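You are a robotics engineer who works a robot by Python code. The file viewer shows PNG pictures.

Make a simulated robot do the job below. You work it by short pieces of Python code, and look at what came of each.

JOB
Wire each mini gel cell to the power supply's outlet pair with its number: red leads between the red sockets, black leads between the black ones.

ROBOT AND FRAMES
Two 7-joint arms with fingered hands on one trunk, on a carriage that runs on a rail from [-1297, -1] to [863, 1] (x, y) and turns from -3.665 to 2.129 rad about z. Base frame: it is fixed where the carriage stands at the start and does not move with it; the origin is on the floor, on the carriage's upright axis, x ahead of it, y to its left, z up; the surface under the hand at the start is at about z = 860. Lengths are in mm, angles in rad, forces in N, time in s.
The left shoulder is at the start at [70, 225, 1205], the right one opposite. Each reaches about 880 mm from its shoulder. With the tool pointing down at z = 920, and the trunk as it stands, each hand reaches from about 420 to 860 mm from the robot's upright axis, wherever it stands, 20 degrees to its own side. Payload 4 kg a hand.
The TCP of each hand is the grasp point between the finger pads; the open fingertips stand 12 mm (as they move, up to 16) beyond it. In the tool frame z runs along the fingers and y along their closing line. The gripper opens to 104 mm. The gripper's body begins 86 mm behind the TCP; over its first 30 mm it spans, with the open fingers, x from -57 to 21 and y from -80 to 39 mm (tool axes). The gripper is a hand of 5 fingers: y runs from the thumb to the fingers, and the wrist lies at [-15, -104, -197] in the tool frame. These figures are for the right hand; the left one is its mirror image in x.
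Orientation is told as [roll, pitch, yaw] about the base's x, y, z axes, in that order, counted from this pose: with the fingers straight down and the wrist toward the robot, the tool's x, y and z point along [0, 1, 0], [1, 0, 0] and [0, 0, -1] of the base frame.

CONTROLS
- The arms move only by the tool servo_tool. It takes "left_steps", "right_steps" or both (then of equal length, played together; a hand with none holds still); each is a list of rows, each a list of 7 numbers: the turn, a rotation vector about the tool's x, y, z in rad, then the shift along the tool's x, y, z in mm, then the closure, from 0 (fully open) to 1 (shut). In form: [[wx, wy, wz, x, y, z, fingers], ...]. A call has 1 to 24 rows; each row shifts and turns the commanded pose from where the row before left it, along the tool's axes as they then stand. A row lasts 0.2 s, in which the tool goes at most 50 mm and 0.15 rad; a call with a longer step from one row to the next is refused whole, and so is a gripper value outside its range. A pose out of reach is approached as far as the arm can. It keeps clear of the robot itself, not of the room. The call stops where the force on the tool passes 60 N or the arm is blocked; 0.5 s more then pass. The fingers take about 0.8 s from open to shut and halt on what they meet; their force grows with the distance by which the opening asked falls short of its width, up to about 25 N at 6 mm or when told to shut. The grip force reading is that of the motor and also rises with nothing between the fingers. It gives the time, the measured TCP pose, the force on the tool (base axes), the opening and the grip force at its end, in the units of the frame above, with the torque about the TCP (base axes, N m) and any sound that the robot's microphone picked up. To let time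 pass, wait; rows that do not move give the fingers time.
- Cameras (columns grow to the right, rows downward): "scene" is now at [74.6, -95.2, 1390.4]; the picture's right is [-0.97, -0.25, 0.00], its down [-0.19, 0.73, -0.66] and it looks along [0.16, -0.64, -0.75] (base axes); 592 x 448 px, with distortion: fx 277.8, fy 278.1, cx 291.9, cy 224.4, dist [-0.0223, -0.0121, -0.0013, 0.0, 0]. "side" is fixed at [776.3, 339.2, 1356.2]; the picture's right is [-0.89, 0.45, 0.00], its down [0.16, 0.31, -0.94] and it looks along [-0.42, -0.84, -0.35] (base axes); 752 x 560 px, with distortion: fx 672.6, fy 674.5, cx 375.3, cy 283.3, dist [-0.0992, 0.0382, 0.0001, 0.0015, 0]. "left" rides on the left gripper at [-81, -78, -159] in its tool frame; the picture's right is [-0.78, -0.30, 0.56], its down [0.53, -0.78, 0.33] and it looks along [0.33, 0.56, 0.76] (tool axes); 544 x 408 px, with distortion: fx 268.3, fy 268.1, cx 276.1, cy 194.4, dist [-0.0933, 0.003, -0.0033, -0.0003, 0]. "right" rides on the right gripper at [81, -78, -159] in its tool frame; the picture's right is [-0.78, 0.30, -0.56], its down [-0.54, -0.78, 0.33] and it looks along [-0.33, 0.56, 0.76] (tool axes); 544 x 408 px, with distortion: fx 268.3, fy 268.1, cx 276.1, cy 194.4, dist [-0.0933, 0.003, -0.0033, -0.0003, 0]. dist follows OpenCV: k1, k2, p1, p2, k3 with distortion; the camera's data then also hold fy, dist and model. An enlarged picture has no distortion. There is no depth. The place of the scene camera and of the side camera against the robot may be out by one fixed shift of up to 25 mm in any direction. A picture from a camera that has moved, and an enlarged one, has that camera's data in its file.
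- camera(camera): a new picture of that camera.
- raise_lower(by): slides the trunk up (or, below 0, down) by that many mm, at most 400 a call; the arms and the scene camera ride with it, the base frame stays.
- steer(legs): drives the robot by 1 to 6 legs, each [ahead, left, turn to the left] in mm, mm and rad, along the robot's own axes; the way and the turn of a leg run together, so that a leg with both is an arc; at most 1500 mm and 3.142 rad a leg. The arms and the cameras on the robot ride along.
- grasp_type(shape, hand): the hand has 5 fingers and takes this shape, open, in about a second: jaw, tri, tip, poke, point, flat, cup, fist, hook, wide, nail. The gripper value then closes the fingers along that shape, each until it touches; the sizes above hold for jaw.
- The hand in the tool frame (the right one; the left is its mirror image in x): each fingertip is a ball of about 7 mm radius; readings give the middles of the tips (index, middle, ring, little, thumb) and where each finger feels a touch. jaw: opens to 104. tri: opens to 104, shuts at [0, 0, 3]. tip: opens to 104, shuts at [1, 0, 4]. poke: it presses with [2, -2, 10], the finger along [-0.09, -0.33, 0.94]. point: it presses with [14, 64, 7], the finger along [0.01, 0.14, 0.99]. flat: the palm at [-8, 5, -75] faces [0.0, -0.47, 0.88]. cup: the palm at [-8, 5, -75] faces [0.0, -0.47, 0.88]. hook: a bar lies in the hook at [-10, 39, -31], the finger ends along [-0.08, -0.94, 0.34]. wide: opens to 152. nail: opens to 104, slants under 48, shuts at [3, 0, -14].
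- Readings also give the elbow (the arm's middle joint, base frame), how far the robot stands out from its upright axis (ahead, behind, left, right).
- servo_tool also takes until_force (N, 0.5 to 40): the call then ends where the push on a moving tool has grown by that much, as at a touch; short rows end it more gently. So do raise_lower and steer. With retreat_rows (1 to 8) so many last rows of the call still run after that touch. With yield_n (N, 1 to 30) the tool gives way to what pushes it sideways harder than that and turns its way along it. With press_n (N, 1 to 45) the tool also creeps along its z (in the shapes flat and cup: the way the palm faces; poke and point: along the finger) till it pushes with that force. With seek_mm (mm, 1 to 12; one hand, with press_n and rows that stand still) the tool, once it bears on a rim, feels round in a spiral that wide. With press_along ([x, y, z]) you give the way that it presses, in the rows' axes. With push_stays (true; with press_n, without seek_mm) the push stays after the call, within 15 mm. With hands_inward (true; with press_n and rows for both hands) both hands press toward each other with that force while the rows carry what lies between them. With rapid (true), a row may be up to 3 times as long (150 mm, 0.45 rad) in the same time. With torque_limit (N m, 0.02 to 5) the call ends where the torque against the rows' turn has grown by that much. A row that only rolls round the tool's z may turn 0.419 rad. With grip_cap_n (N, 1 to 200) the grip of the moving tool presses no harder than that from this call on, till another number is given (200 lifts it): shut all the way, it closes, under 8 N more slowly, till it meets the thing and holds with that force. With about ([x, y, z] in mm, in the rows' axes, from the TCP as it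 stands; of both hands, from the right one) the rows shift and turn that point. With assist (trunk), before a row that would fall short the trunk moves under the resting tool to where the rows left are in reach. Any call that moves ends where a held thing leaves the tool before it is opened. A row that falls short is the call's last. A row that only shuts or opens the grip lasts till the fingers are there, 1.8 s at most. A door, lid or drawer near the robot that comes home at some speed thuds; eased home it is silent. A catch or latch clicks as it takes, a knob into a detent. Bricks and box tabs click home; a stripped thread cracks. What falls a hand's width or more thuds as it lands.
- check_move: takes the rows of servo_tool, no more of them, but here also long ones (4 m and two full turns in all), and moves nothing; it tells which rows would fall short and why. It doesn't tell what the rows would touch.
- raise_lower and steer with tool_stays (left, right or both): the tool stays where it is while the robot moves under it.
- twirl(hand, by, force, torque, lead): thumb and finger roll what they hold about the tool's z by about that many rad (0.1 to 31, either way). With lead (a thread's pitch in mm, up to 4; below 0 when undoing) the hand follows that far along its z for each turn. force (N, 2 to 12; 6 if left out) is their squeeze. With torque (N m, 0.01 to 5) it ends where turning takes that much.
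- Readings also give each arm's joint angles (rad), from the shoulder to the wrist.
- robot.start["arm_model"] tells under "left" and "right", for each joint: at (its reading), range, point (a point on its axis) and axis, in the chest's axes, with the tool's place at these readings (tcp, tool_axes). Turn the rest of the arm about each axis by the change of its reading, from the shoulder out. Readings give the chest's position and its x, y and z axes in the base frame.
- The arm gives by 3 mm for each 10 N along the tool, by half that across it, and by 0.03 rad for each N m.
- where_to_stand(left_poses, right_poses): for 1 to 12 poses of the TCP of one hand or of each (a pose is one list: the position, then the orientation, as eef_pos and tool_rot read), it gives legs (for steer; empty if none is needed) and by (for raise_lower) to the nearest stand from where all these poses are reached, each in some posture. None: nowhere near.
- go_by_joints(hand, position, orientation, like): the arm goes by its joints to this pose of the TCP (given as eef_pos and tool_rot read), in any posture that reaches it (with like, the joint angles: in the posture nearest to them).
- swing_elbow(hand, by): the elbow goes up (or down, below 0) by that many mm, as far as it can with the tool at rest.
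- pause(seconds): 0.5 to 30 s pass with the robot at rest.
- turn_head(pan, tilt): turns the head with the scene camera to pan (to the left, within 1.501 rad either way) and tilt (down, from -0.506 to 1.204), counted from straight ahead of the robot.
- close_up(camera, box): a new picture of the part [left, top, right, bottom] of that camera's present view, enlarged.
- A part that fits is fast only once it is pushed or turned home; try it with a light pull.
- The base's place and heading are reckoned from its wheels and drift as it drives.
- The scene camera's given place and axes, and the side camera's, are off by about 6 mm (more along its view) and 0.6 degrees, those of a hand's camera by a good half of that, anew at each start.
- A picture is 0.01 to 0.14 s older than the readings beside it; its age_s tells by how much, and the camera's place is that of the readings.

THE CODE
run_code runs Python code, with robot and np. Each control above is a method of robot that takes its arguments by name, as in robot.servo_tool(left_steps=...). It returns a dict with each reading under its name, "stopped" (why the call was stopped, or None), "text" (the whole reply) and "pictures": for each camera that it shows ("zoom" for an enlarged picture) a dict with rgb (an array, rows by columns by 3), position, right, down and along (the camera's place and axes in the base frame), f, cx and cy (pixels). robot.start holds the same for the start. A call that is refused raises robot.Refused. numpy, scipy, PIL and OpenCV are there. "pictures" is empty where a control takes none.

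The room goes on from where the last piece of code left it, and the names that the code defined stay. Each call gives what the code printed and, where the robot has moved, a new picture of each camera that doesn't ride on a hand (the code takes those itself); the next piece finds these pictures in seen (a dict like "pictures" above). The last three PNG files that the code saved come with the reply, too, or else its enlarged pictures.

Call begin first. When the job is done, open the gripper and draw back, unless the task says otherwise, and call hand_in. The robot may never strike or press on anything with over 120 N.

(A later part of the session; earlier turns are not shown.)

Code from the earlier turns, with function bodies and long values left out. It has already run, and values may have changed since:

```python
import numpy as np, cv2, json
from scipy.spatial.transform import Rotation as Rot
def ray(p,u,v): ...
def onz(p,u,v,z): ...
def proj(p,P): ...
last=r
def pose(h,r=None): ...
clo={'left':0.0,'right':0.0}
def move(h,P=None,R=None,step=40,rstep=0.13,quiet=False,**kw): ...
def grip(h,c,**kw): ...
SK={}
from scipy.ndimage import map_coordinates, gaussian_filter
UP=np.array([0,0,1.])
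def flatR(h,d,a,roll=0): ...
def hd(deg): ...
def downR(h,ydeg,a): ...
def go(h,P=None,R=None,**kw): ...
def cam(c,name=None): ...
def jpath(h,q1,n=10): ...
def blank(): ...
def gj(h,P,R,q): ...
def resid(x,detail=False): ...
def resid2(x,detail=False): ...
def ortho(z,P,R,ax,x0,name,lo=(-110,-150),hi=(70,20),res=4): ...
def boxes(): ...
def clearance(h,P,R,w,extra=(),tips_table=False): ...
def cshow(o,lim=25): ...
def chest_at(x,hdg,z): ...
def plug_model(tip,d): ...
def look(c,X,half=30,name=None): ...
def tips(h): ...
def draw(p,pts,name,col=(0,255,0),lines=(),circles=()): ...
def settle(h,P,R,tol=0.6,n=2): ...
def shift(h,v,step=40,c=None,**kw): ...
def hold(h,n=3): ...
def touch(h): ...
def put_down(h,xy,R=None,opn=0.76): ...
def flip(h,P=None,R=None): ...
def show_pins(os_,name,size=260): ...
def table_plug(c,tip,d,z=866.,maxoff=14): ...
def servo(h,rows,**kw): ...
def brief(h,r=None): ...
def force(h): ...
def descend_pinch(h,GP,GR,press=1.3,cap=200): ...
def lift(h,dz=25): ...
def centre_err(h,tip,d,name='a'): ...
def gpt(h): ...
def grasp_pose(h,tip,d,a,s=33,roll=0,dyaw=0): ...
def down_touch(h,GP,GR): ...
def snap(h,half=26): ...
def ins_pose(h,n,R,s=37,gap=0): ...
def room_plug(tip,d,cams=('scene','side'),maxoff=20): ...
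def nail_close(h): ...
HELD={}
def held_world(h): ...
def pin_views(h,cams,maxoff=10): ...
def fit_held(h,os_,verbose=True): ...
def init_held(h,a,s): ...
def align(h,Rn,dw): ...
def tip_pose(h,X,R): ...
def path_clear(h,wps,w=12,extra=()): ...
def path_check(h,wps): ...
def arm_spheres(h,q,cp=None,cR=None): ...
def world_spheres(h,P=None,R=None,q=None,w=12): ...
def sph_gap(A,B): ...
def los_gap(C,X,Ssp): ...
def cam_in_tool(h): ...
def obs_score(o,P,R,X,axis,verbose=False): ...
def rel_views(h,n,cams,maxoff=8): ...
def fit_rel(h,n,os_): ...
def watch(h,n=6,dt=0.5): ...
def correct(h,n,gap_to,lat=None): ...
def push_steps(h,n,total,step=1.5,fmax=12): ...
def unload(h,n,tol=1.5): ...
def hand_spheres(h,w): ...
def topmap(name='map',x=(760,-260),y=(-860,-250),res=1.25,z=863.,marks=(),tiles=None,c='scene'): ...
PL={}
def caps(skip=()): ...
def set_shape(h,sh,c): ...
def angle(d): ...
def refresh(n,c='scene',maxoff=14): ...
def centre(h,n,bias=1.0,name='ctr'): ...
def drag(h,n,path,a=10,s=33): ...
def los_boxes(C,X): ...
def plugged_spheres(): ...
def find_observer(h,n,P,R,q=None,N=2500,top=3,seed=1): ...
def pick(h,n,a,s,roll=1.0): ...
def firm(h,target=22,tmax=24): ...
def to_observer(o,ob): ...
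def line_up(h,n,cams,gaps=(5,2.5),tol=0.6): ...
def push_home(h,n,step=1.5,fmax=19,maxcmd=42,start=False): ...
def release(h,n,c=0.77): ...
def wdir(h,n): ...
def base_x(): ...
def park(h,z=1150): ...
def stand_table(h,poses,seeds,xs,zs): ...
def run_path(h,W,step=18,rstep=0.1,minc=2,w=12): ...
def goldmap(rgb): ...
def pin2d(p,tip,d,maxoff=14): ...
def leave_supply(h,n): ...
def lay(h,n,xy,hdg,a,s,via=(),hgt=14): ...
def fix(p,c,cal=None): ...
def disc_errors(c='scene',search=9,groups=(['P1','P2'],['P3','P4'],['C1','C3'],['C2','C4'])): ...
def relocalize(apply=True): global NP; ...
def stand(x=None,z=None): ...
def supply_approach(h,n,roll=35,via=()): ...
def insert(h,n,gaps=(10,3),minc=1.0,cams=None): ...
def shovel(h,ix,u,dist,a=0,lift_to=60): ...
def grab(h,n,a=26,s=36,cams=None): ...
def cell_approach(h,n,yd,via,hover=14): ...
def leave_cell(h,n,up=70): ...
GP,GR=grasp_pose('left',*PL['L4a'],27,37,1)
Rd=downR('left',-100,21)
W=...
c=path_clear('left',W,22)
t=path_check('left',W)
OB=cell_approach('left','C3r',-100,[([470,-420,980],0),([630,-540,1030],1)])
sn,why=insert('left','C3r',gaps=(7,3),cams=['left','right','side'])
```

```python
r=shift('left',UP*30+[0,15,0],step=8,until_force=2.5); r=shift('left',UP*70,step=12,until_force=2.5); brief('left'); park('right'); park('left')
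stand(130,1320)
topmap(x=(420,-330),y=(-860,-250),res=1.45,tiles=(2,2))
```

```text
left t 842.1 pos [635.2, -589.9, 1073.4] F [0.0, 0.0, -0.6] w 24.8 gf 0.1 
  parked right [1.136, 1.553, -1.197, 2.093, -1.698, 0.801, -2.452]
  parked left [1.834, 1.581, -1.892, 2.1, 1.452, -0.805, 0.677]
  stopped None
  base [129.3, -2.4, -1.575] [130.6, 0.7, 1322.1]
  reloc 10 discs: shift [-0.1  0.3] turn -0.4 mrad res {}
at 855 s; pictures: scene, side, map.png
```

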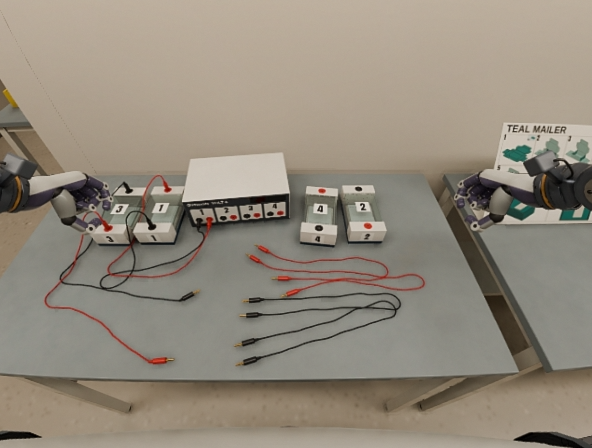

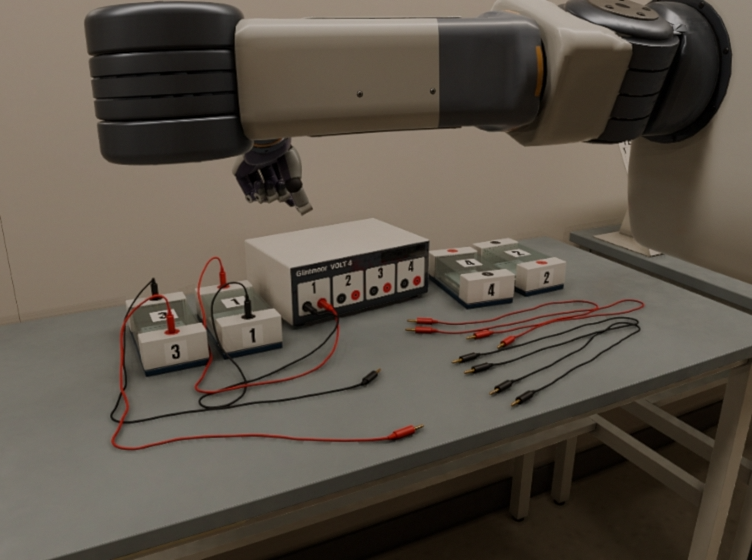

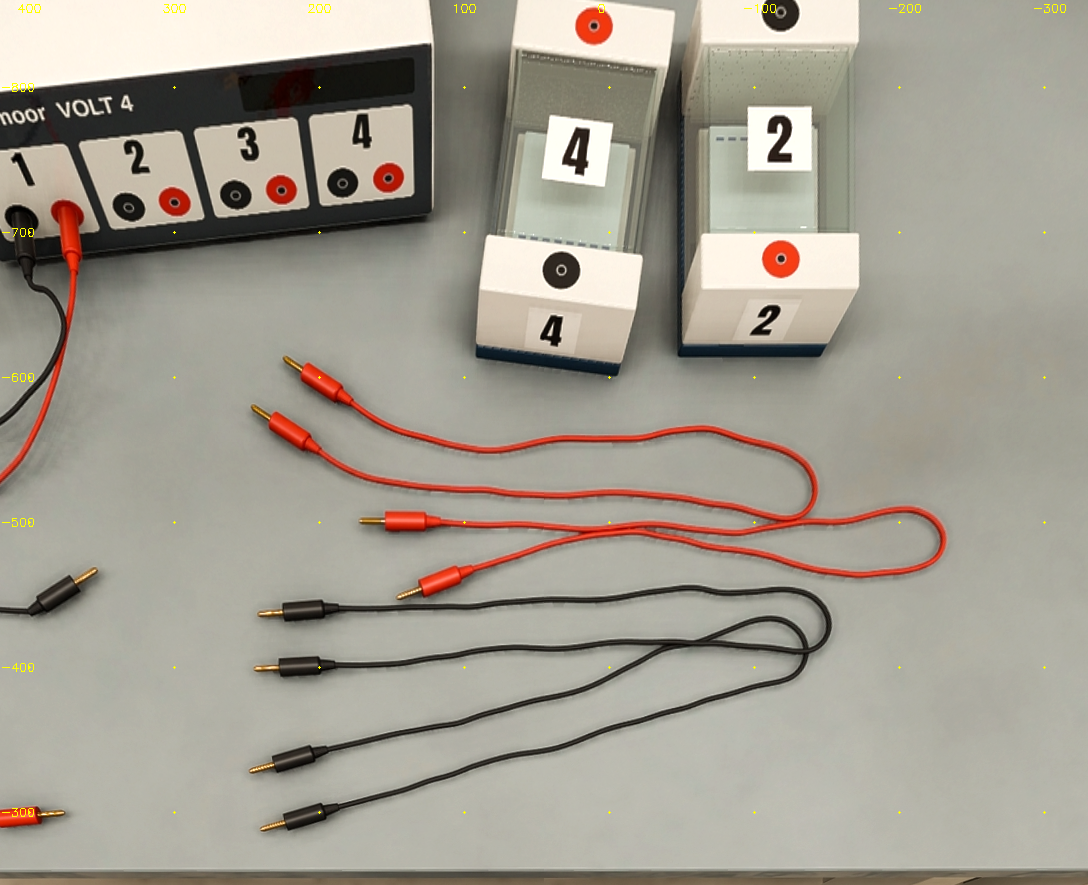

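```python
def centre(h,n,bias=None,name='ctr'):
    off,y,s_=centre_err(h,*PL[n],name=name); off+=1.0 if h=='left' else -0.7
    if abs(off)>1.0: assert abs(off)<6; shift(h,UP*1.0); shift(h,y*off); shift(h,-UP*1.0)
for n in ['R1a','R1b','R2a','R2b','R3a','R3b']: refresh(n)
for lean in [18,22,26]:
    init_held('right',lean,37); print(lean,[(yd,round(float(min(clearance('right',*tip_pose('right',SK['C4r']-UP*19,downR('right',yd,lean)),22).values())),0)) for yd in range(30,95,4)])
set_shape('right','tip',0.78); go('right',[120,-540,1060],flatR('right',hd(60),10),quiet=True)
drag('right','R1a',[(-16,-22,5)],a=5,s=33); print(last['right_joint angles'],last['right_elbow'])
```

```text
R1a scene [ 224.4 -611.1  866. ] 56 L 14.3
   R1b scene [ 246.3 -577.8  866. ] 56 L 14.1
   R2a scene [ 171.7 -498.9  866. ] 89 L 17.1
   R2b scene [ 146.7 -446.   866. ] 110 L 18.1
   R3a scene [ 241.9 -434.7  866. ] 94 L 17.6
   R3b scene [ 244.4 -397.4  866. ] 93 L 17.7
18 [(30, 7.0), (34, 5.0), (38, -3.0), (42, -9.0), (46, -6.0), (50, -4.0), (54, -3.0), (58, -3.0), (62, -4.0), (66, -5.0), (70, -7.0), (74, -8.0), (78, 2.0), (82, 3.0), (86, -6.0), (90, -11.0), (94, -17.0)]
22 [(30, 11.0), (34, 7.0), (38, -1.0), (42, -8.0), (46, -5.0), (50, -3.0), (54, -2.0), (58, -1.0), (62, -2.0), (66, -3.0), (70, -6.0), (74, -8.0), (78, 3.0), (82, 4.0), (86, -5.0), (90, -9.0), (94, -13.0)]
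26 [(30, 11.0), (34, 10.0), (38, 2.0), (42, 2.0), (46, 3.0), (50, 4.0), (54, 5.0), (58, 5.0), (62, 5.0), (66, 4.0), (70, 3.0), (74, 1.0), (78, 6.0), (82, 8.0), (86, 3.0), (90, -2.0), (94, -6.0)]
  clear {'R1b': 7.4}
right t 868.3 pos [196.4, -592.8, 873.6] F [-0.21, 0.04, 0.11] w 23.9 gf 0.1 
  touch [None, None, None, None, [-5.9, -21.1, 12.7]] [array([ 186.6, -608.3,  869.7]), array([ 206.5, -577.3,  870. ])]
  hand cam: tip [ 225.4 -611.9  866. ] s 34.6, plug off toward index 0.2, yaw -0.2
   [[0.9, 6.9, 5.0], None, None, None, [-0.2, -3.8, 5.3]] 3.9 [-0.7 -0.7  1.5]
   [[1.1, 7.3, 4.1], None, None, None, [0.0, -4.1, 5.4]]
   R1a right [ 209.4 -634.2  866. ] 55 L 18.0
[1.265, 0.037, -1.709, 1.255, -2.489, 1.428, -1.23] [-90.4, -395.2, 1213.4]
at 876 s; pictures: scene, side, ctr.png
```

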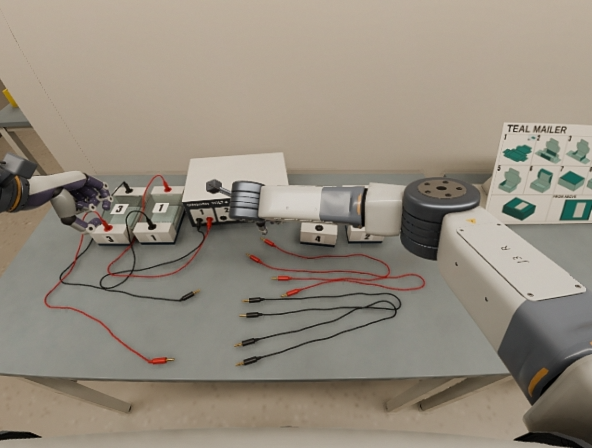

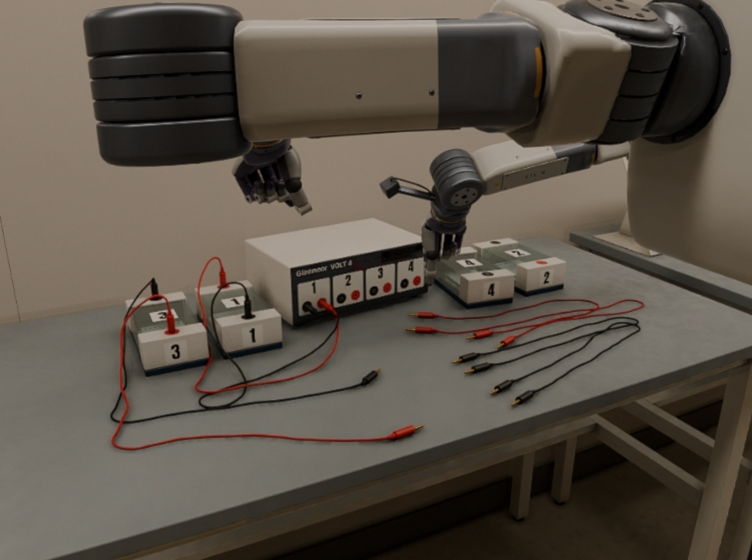

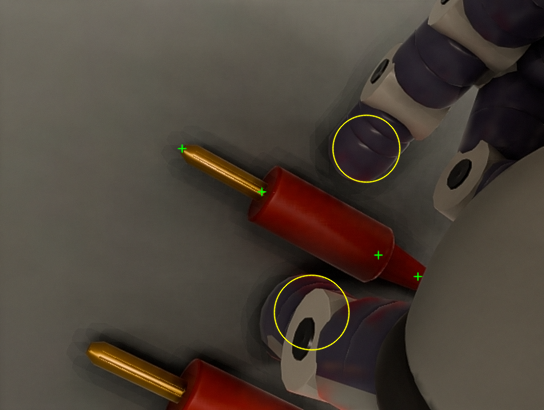

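```python
def plan_cell(h,pl,n,yd,via,a=27,s=37,lean=21):
    GP,GR=grasp_pose(h,*PL[pl],a,s,1); init_held(h,lean,s); Rd=downR(h,yd,lean)
    W=[(GP+UP*70,GR),(GP,GR)]+[tip_pose(h,X,GR if k==0 else Rd) for X,k in via]+[tip_pose(h,SK[n]+UP*60,Rd),tip_pose(h,SK[n]-UP*20,Rd)]
    c=path_clear(h,W,22); t=path_check(h,W); print(c,t,'pick',cshow(clearance(h,GP,GR,23,caps([pl])),10)); return t.startswith('every') and min(c.values())>1.5
shift('right',UP*40+[0,20,0]); set_shape('right','nail',0.78)
via=[([150,-590,1000],0),([40,-660,1060],1)]
ok=plan_cell('right','R1a','C4r',80,via)
if not ok:
    go('right',[0,-500,1150],flatR('right',hd(70),10),quiet=True); flip('right'); ok=plan_cell('right','R1a','C4r',80,via)
```

```text
{'table': 2.2, 'C4': 7.8, 'C2': 8.3} right hand would fall short: row 10, 11, 12, 13, 14, 15, 16, 17 (row 10: joint 3, 5 at its end (1 is at the shoulder); short by 13.0 mm and 0.192 rad; another posture of the arm reaches the last pose; with assist the robot looks for a place from which the rows are in reach) pick {'table': 2.2}
right t 886.8 pos [1.2, -500.6, 1150.6] F [0.8, -0.2, -0.3] w 23.3 gf 0.2 
  q [1.717, 0.789, -1.667, 2.227, 0.988, -1.51, 1.876] elbow [-322.6, -317.5, 1356.8]
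{'table': 2.2, 'C4': 7.8, 'C2': 8.3} every row is in reach pick {'table': 2.2}
at 887 s; pictures: scene, side
```

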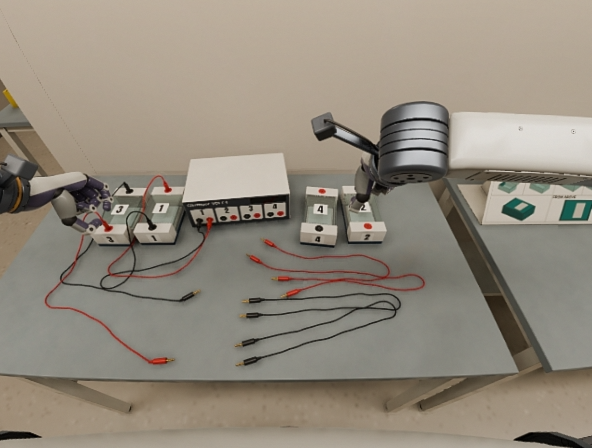

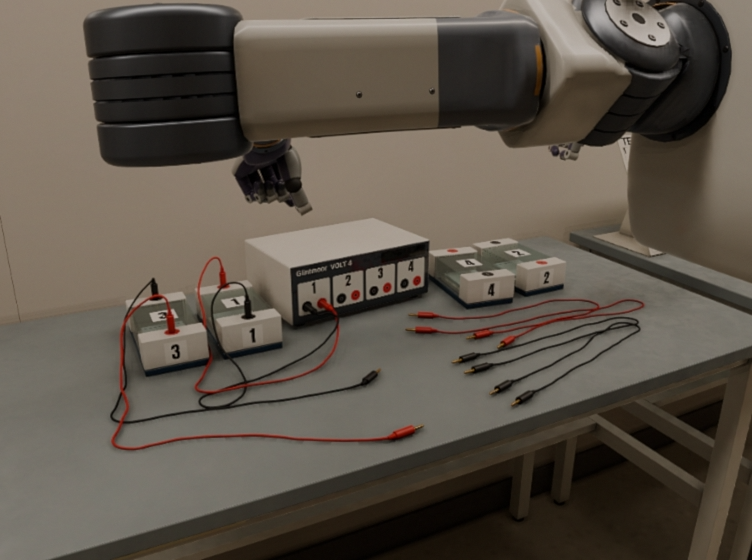

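```python
go('right',[150,-580,1040],flatR('right',hd(55),25),quiet=True)
grab('right','R1a',28,38,cams=['right','side','scene'])
OB=cell_approach('right','C4r',80,via,hover=20)
```

```text
clear {'table': 1.5}
right t 896.5 pos [180.4, -615.3, 855.2] F [0.08, -0.06, 1.57] w 23.0 gf 0.1 
  touch [[-3.7, 22.2, -7.7], None, None, None, None] [array([ 165. , -628.2,  867.9]), array([ 186.9, -596.8,  869.3])]
  hand cam: tip [ 209.5 -635.   866. ] s 40.4, plug off toward index -0.5, yaw 0.1
right t 900.9 pos [181.7, -615.4, 852.7] F [0.0, 0.7, 2.93] w 7.0 gf 4.8 
   [[3.6, 4.1, -12.2], None, None, None, [3.1, -9.0, -14.0]]
right t 902.5 pos [181.9, -615.0, 860.1] F [-0.02, -0.22, -0.1] w 8.0 gf 2.9 
   [[2.7, 2.0, -13.3], None, None, None, [3.0, -8.6, -13.8]]
right t 905.1 pos [182.9, -615.6, 881.1] F [-0.1, -0.5, 0.4] w 3.3 gf 11.3 
   no pin in scene None
  held: tip [37.4 -5.5  2. ] sd [0.3 0.3 0.6] lean 19.1 side -4.2 s 38.4 axis at grip [  1.2  -2.7 -10.6]
   res [('right', [-0.0, -0.0, -0.0]), ('side', [0.1, 0.5, 0.2])]
  at full depth {'C4': 5.2, 'C2': 12.8}
  path {'C4': 14.8, 'C2': 20.6} every row is in reach
  OFF by 3.4 mm 0.000 rad
right t 918.0 pos [21.8, -790.5, 976.3] F [-0.2, 0.7, 0.3] w 3.1 gf 11.4 
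  q [1.208, 0.417, -1.833, 1.038, -1.122, -0.342, 1.351] elbow [-216.4, -368.6, 1207.8] [[2.0, 1.4, -8.5], None, None, None, [3.4, -8.3, -11.9]]
  obs [ 108.2 -596.1  962.3] [-1.48, 0.36, -1.36] {'los': 11.6, 'az': 55.9, 'el': 25.0, 'dist': 371.4, 'clear': 43.4, 'gap': 93.7, 'margin': 0.9}
  obs [ 131.3 -595.2  948.2] [-1.32, 0.4, -1.66] {'los': 7.6, 'az': 65.2, 'el': 27.7, 'dist': 353.5, 'clear': 42.7, 'gap': 101.3, 'margin': 0.9}
  obs [ 174.2 -538.1  939.9] [-0.81, -0.1, -2.0] {'los': 12.0, 'az': 52.9, 'el': 24.6, 'dist': 425.5, 'clear': 70.2, 'gap': 148.7, 'margin': 0.5}
  obs [ 215.2 -580.6  952.8] [-0.89, -0.2, -1.7] {'los': 12.3, 'az': 57.0, 'el': 23.4, 'dist': 441.4, 'clear': 57.5, 'gap': 174.3, 'margin': 0.9}
at 918 s; pictures: scene, side, ctr.png
```

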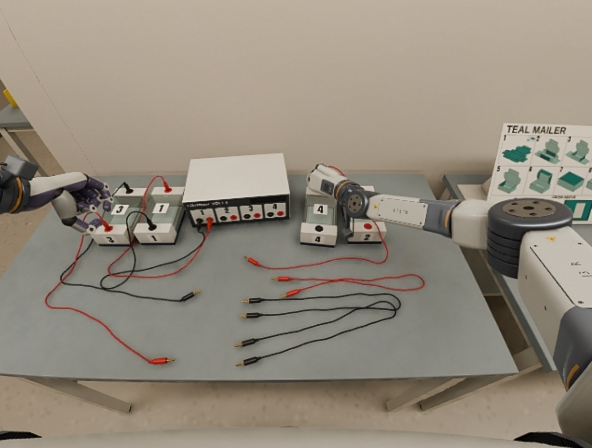

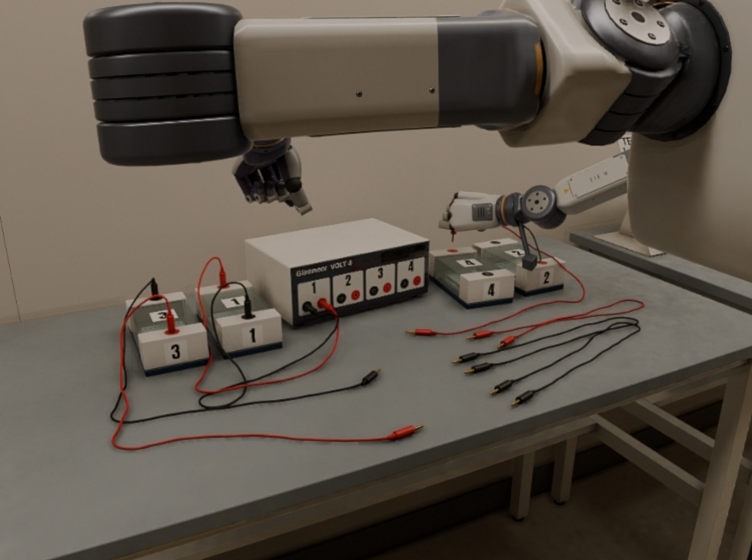

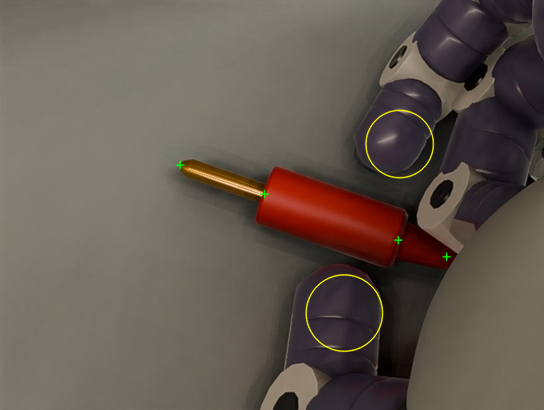

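```python
to_observer('left',OB[2])
gap,lat,d=fit_rel('right','C4r',rel_views('right','C4r',['right','left','side'])); print(HELD['right'],touch('right'))
R=align('right',pose('right')[1],-UP)
for dy in [-4,-2,0,2,4]: print(dy,cshow(clearance('right',*tip_pose('right',SK['C4r']-UP*19,Rot.from_rotvec(UP*np.radians(dy)).as_matrix()@R),22),15))
```

```text
obs path {} every row is in reach
  gap to other arm 153
   right disc (array([1.9, 0.7, 0. ]), np.float64(11.89), np.float64(0.99)) pin (np.float64(18.2), np.float64(3.9))
   left disc (array([0. , 0.3, 0. ]), np.float64(11.87), np.float64(1.0)) pin (np.float64(17.2), np.float64(3.9))
   side disc (array([0.5, 0.5, 0. ]), np.float64(11.83), np.float64(0.92)) pin (np.float64(15.8), np.float64(3.6))
  gap 18.8 lateral [ 0.7 -0.6  0. ] sd [0.1 0.2 0.2] tilt 3.5 [ 3.3 -1.3  0.1] res [('right', [-0.0, -0.0, 0.0]), ('left', [-0.0, 0.2, 0.0]), ('side', [0.0, -0.2, 0.1])]
(array([38.4, -4.9,  1.8]), array([ 0.9, -0. ,  0.3])) [[1.3, 3.0, -8.3], None, None, None, [2.9, -9.8, -11.4]]
-4 {'C4': -7.2}
-2 {'C4': -1.2}
0 {'C4': 4.5, 'C2': 12.9}
2 {'C2': 8.1, 'C4': 9.6}
4 {'C2': 4.3, 'C4': 13.1}
at 922 s; pictures: scene, side, rel.png
```

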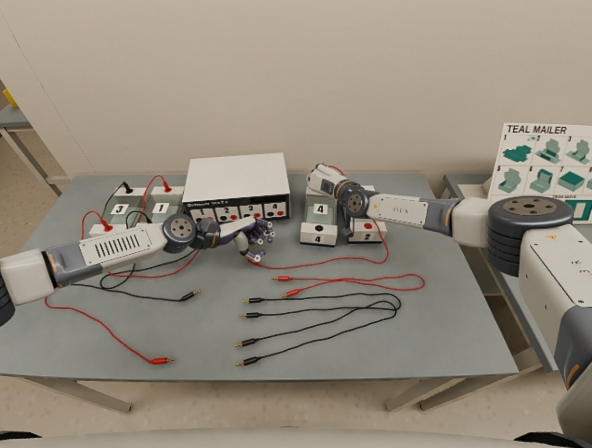

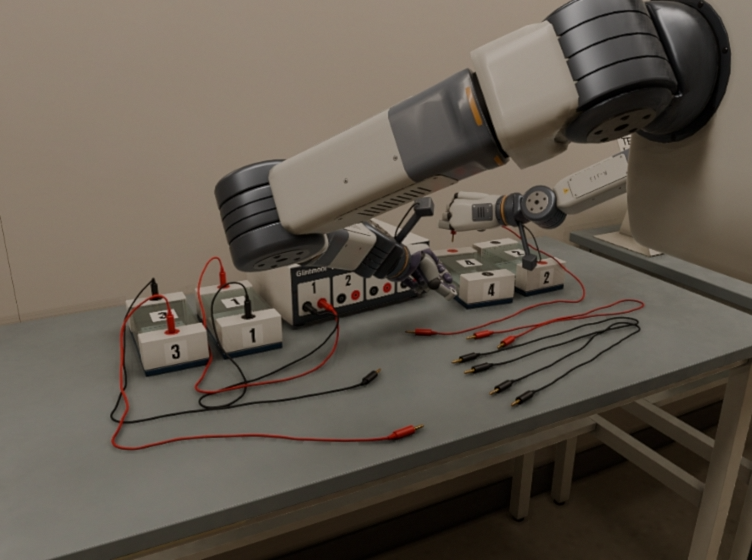

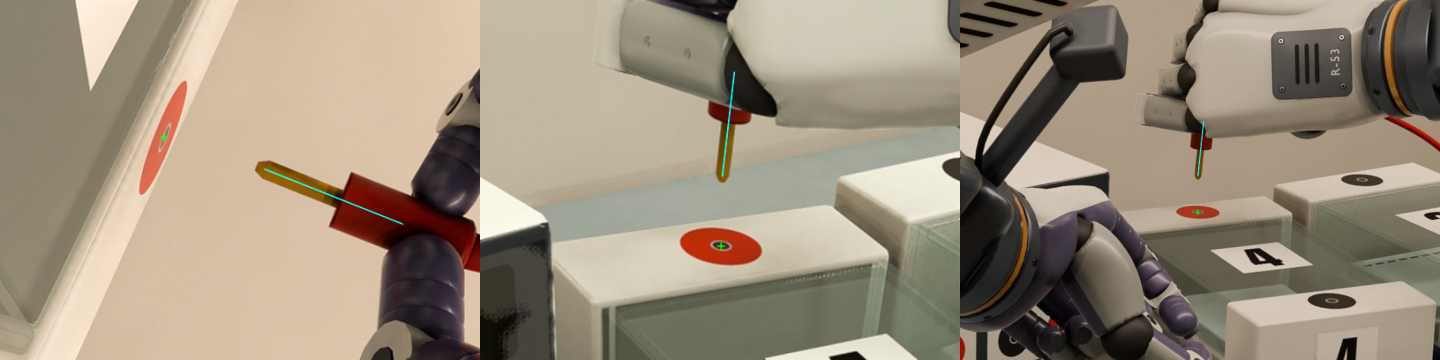

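```python
move('right',*tip_pose('right',SK['C4r']+UP*18,Rot.from_rotvec(UP*np.radians(1.5)).as_matrix()@R),step=4,rstep=0.03,quiet=True)
sn,why=insert('right','C4r',gaps=(8,3),cams=['right','left','side'])
if sn: leave_cell('right','C4r')
```

```text
right disc (array([1. , 2.1, 0. ]), np.float64(11.81), np.float64(1.0)) pin (np.float64(18.1), np.float64(3.9))
   left disc (array([0.1, 0.7, 0. ]), np.float64(11.88), np.float64(1.0)) pin (np.float64(15.8), np.float64(3.8))
   side disc (array([0.5, 0.6, 0. ]), np.float64(11.84), np.float64(0.96)) pin (np.float64(15.5), np.float64(3.7))
  gap 10.1 lateral [-1.9 -0.3  0. ] sd [0.1 0.2 0.2] tilt 3.2 [-3.   0.8  0.1] res [('right', [-0.0, 0.1, -0.0]), ('left', [-0.0, 0.2, -0.2]), ('side', [0.0, -0.3, 0.1])]
   right disc None pin (np.float64(18.1), np.float64(3.9))
   left disc (array([0.3, 0.7, 0. ]), np.float64(11.89), np.float64(0.96)) pin (np.float64(14.5), np.float64(3.8))
   side disc (array([0.4, 0.5, 0. ]), np.float64(11.85), np.float64(0.87)) pin (np.float64(14.8), np.float64(3.7))
  gap 4.0 lateral [0.2 0.4 0. ] sd [0.6 0.8 0.4] tilt 0.5 [0.1 0.5 0. ] res [('right', [0.6, 0.8, 0.0]), ('left', [-0.0, -0.3, -0.1]), ('side', [0.0, 0.1, 0.0])]
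  at full depth {'C4': 7.3, 'C2': 9.5}
  depth:push/side -2.1:-0.4/0.2 -1.4:0.2/0.2 -0.5:-0.1/0.0 2.1:-0.3/0.2 3.5:-0.1/0.3 4.0:1.1/0.3 5.9:2.6/0.4 6.4:3.2/0.9 8.6:2.1/0.6 10.0:2.6/0.7 10.8:3.4/1.1 12.0:5.2/1.3 12.3:6.1/0.9 13.1:7.4/1.2 13.7:9.3/0.7 14.0:10.4/1.0 17.7:8.2/0.6['snap'] 17.9:8.6/0.5
  end: home snapped True gf 24.7 F [-0.5  0.1  8.6]
right t 946.4 pos [22.3, -790.7, 938.7] F [-0.13, -0.6, -0.73] w 2.6 gf 25.7 
right t 948.5 pos [22.4, -792.0, 938.3] F [0.01, -0.17, 0.09] w 23.9 gf 0.0 
   None
right t 952.8 pos [27.7, -755.9, 977.5] F [-0.34, 0.07, -0.04] w 23.9 gf 0.1 
None
at 953 s; pictures: scene, side, rel.png, c.png
```

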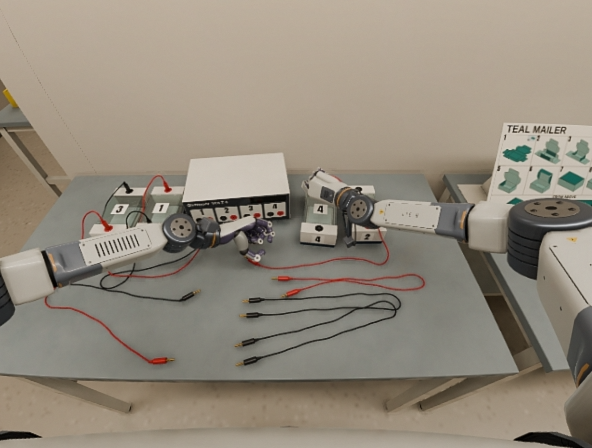

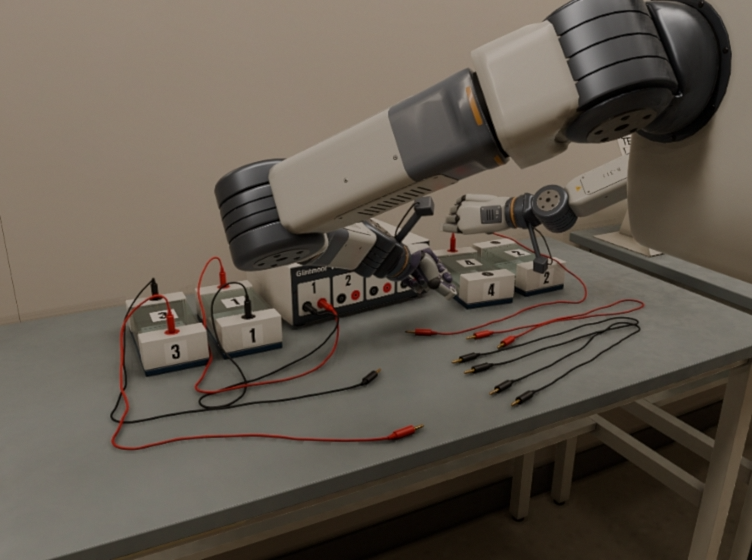

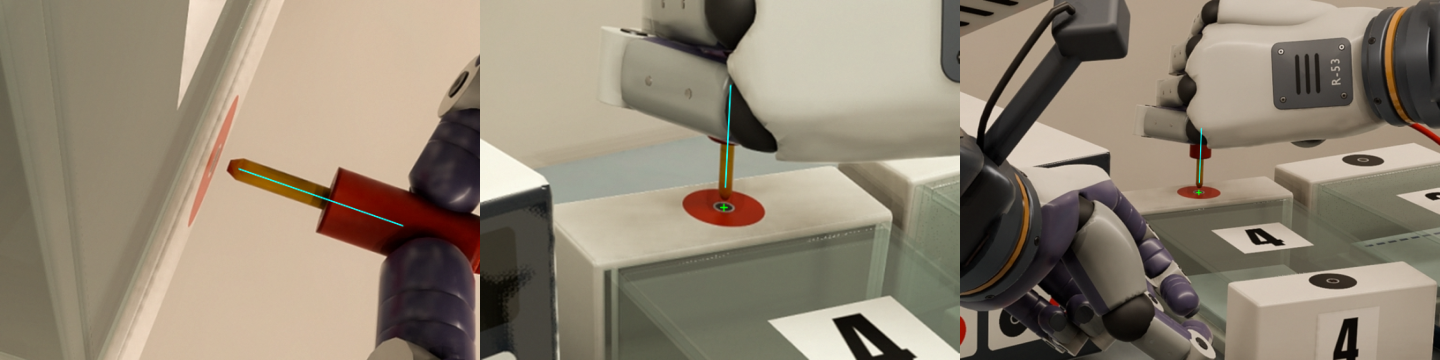

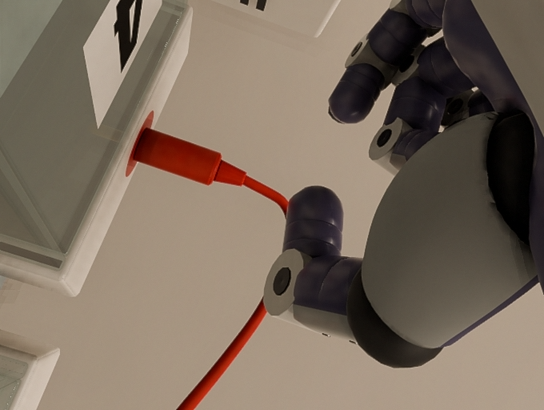

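```python
r=shift('right',UP*25+[12,18,0],step=6,until_force=2.5); r=shift('right',UP*80,step=12,until_force=2.5); brief('right'); park('left'); park('right')
look('scene',np.array([-40,-650,900.]),150,'a');
```

```text
right t 958.2 pos [39.4, -738.1, 1080.6] F [0.8, -0.1, -0.3] w 23.9 gf 0.1 
  parked left [1.902, 1.581, -1.881, 2.107, 1.487, -0.867, 0.688]
  parked right [2.061, 1.571, -2.053, 2.093, 1.496, -0.859, 0.661]
at 966 s; pictures: scene, side, a.png
```

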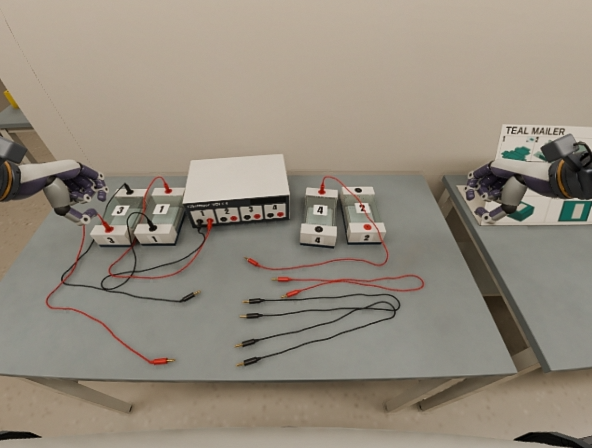

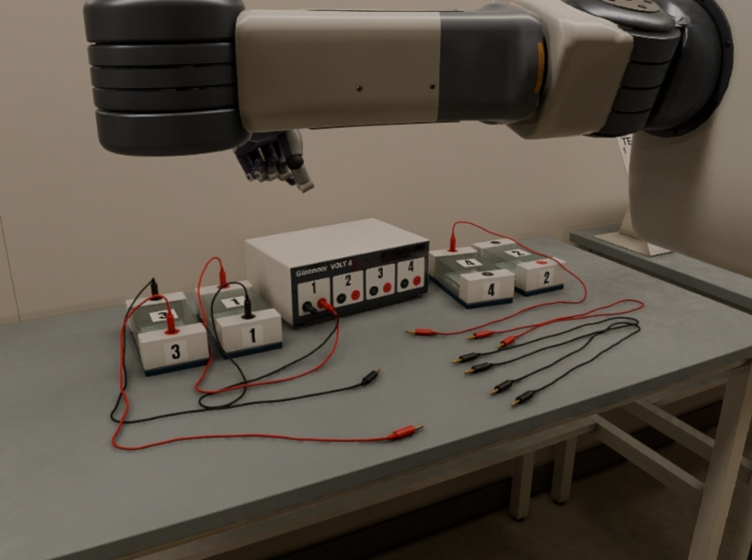

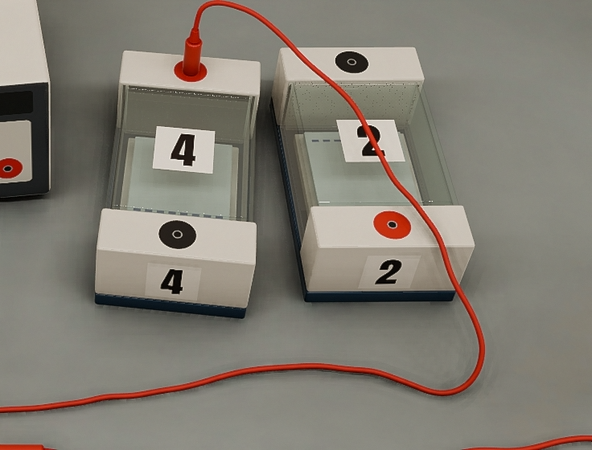

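```python
za=look('scene',np.array([-40,-650,900.]),150); zb=look('side',np.array([-90,-650,910.]),120,'b')
def redness(z):
    f=cv2.GaussianBlur(z['rgb'].astype(np.float32),(0,0),1); return (f[...,0]-f[...,1])/(f[...,0]+f[...,1]+20)
ra,rb=redness(za),redness(zb); CP=[]
for v in [60,100,140,180,220,250,270,290,310,330,350]:
    lo=int(290+(v-60)*0.62)-35; seg=ra[v,lo:lo+75].copy()
    if 205<v<245: seg[:max(0,415-lo)]=0
    u=lo+seg.argmax(); o,r_=ray(za,u,v); zs=np.arange(860,1010,1.); Q=o+((zs-o[2])/r_[2])[:,None]*r_; uv=proj(zb,Q); val=map_coordinates(rb,[uv[:,1],uv[:,0]],order=1)
    pk=[i for i in range(1,len(zs)-1) if val[i]>0.25 and val[i]>=val[i-1] and val[i]>val[i+1]]; print(v,u,[Q[i] for i in pk])
```

```text
60 304 [array([ -50.9, -746. ,  959. ])]
100 348 [array([ -77.4, -716.2,  950. ])]
140 371 [array([ -89.8, -688.7,  940. ])]
180 394 [array([-101.6, -661.1,  931. ])]
220 427 [array([-118. , -631.1,  926. ])]
250 442 [array([-124.7, -611.3,  920. ])]
270 449 [array([-128.6, -600.8,  913. ])]
290 457 [array([-132.6, -589.6,  907. ])]
310 469 [array([-139.1, -578.5,  901. ])]
330 477 [array([-143.5, -568.2,  894. ])]
350 481 [array([-145.8, -558.7,  886. ])]
at 966 s; pictures: b.png
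```

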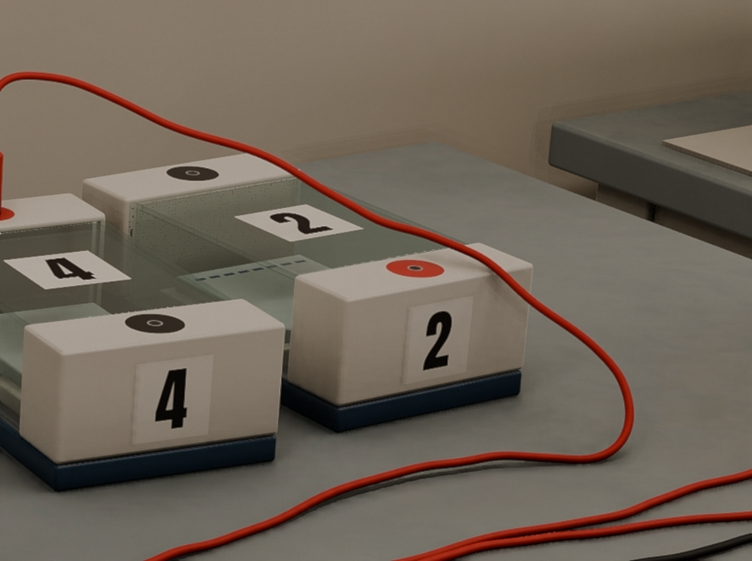

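```python
set_shape('right','tip',0.68)
X=np.array([-139,-578.5,899.]); R=flatR('right',hd(30),10); P=X-R@gpt('right'); X2=np.array([-22,-575,897.]); R2=flatR('right',hd(10),10); P2=X2-R2@gpt('right')
W=[(P+UP*120,R),(P+UP*30,R),(P,R)]; print(path_clear('right',W+[((P+P2)/2+UP*18,R),(P2,R2)],34),path_check('right',W+[((P+P2)/2+UP*18,R),(P2,R2)]))
run_path('right',W,step=20,w=34); settle('right',P,R); look('right',X,35,'a')
clo['right']=1.0; servo('right',[[0,0,0,0,0,0,1.0]],grip_cap_n=3); hold('right'); brief('right'); print(touch('right')); look('right',X,35,'b');
```

```text
{'C2': 13.6, 'C4': 22.1} every row is in reach
  path {'C2': 17.8} every row is in reach
  OFF by 3.2 mm 0.008 rad
right t 972.9 pos [-140.2, -577.1, 903.4] F [0.5, -0.4, -0.1] w 31.3 gf 0.2 
  q [1.463, 0.674, -2.124, 1.681, 0.733, -1.29, 2.477] elbow [-296.4, -343.2, 1277.7] None
right t 976.4 pos [-140.4, -579.0, 902.8] F [0.26, -0.08, -0.41] w 0.0 gf 2.7 
None
at 976 s; pictures: scene, side, a.png, b.png
```

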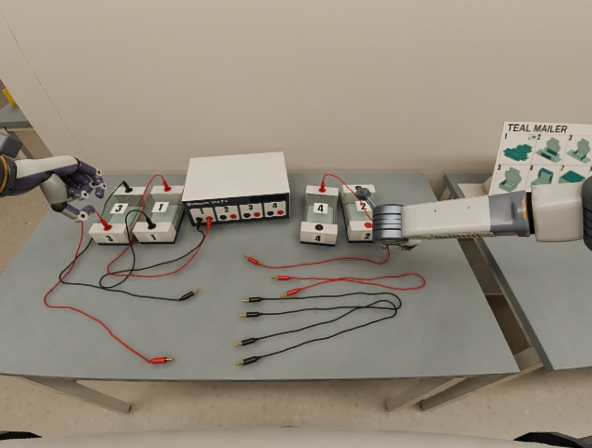

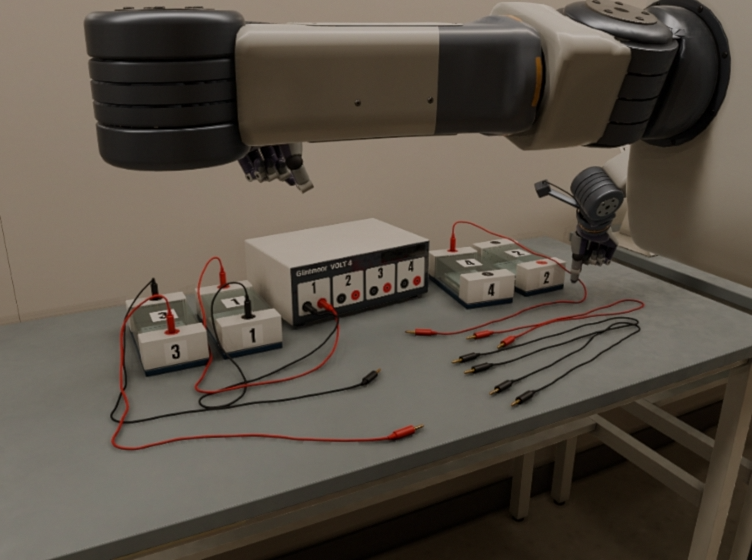

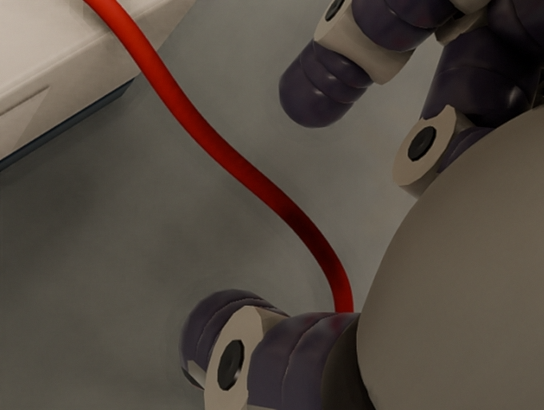

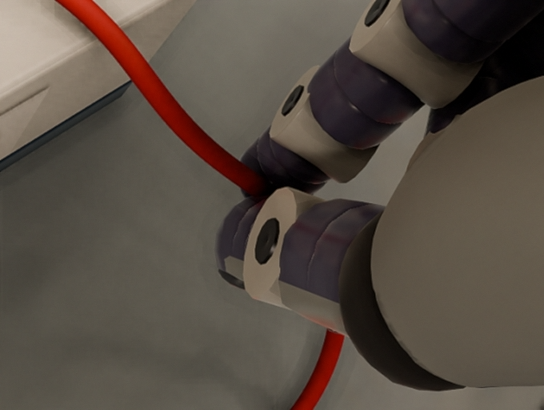

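```python
X2=np.array([-12,-572,890.]); R2=flatR('right',hd(15),10); P2=X2-R2@gpt('right')
W=[((P+P2)/2+UP*16,R),(P2+UP*10,R2),(P2,R2)]; print(path_clear('right',W,34),path_check('right',W))
for Pw,Rw in W:
    r=move('right',Pw,Rw,step=5,rstep=0.05,until_force=3,quiet=True)
    if r['stopped']: print('guard'); break
brief('right'); grip('right',0.6); hold('right'); look('right',X2,45,'a')
shift('right',UP*60,step=8,until_force=2.5); shift('right',UP*70+[-20,30,0],step=20); look('side',np.array([-30,-680,910.]),130,'b');
```

```text
{'C2': 13.4, 'C4': 27.1} every row is in reach
right t 983.8 pos [-13.4, -571.5, 891.6] F [0.0, -0.4, -0.7] w 0.0 gf 3.0
at 990 s; pictures: scene, side, a.png, b.png
```

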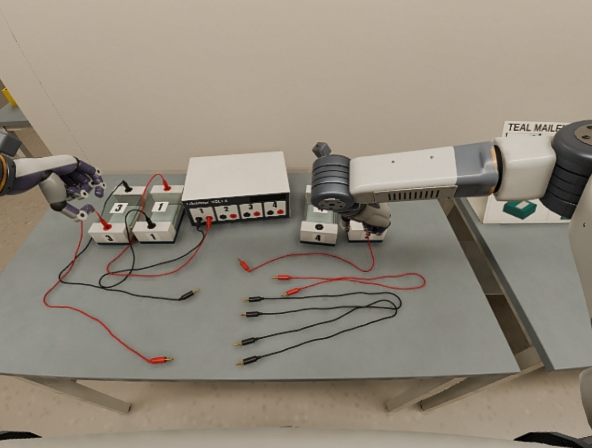

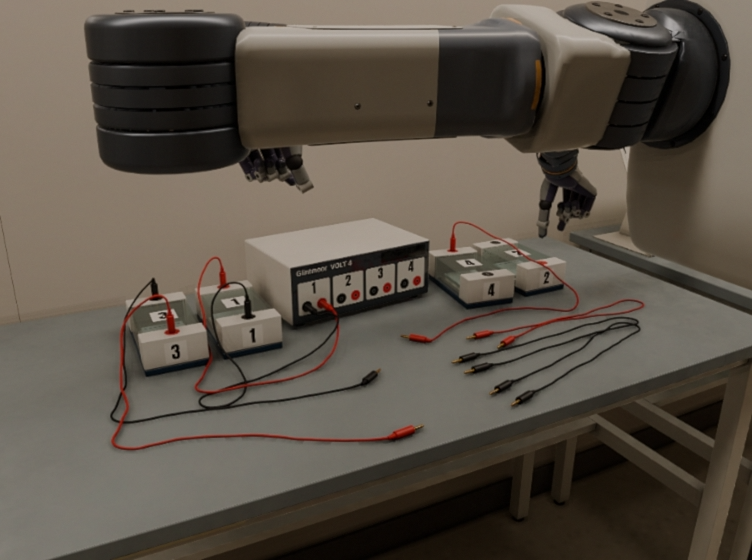

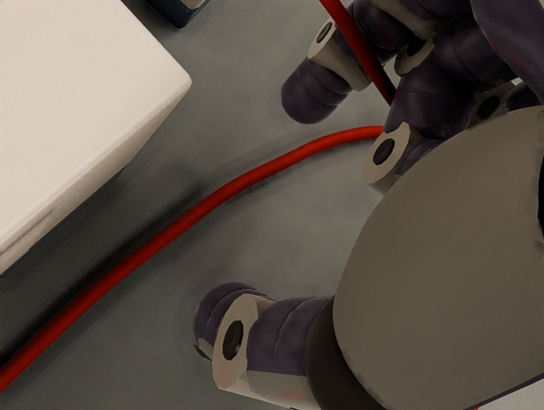

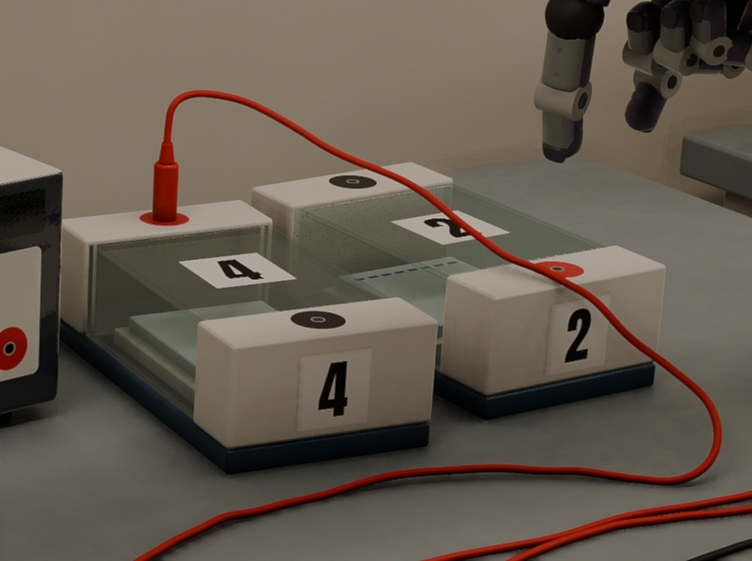

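```python
grip('right',0.78); go('right',[-150,-480,1120],flatR('right',hd(70),10),quiet=True)
p=cam('scene'); PL['R1b']=(onz(p,239,259,866),hd(45)); refresh('R1b',maxoff=25); look('side',np.array([-80,-420,866.]),60,'a')
go('right',[150,-520,1040],flatR('right',hd(50),5),quiet=True)
drag('right','R1b',[(40,5,15),(100,25,35)],a=5,s=33)
go('right',[0,-430,1100],flatR('right',hd(80),10),quiet=True)
topmap(x=(460,-260),y=(-760,-330),res=1.2,tiles=(2,1))
```

```text
R1b scene [ 265.7 -559.6  866. ] 40 L 12.4
  OFF by 4.1 mm 0.005 rad
  clear {}
right t 1005.1 pos [245.0, -533.5, 872.9] F [0.39, 0.1, -0.09] w 25.5 gf 0.2 
  touch None [array([ 230.9, -545.6,  869.6]), array([ 260.8, -520.8,  869.6])]
  hand cam: tip [ 266.3 -560.   866. ] s 33.7, plug off toward index 1.5, yaw -0.3
   [[1.0, 6.8, 5.1], None, None, None, [-0.3, -5.2, 5.6]] 3.8 [ 0.1 -0.2  0.6]
  OFF by 35.4 mm 0.186 rad
   [[0.9, 6.2, 4.4], None, None, None, [0.3, -4.2, 4.7]]
   R1b right [ 341.6 -536.3  866. ] 67 L 17.7
at 1017 s; pictures: scene, side, a.png, ctr.png, map.png
```

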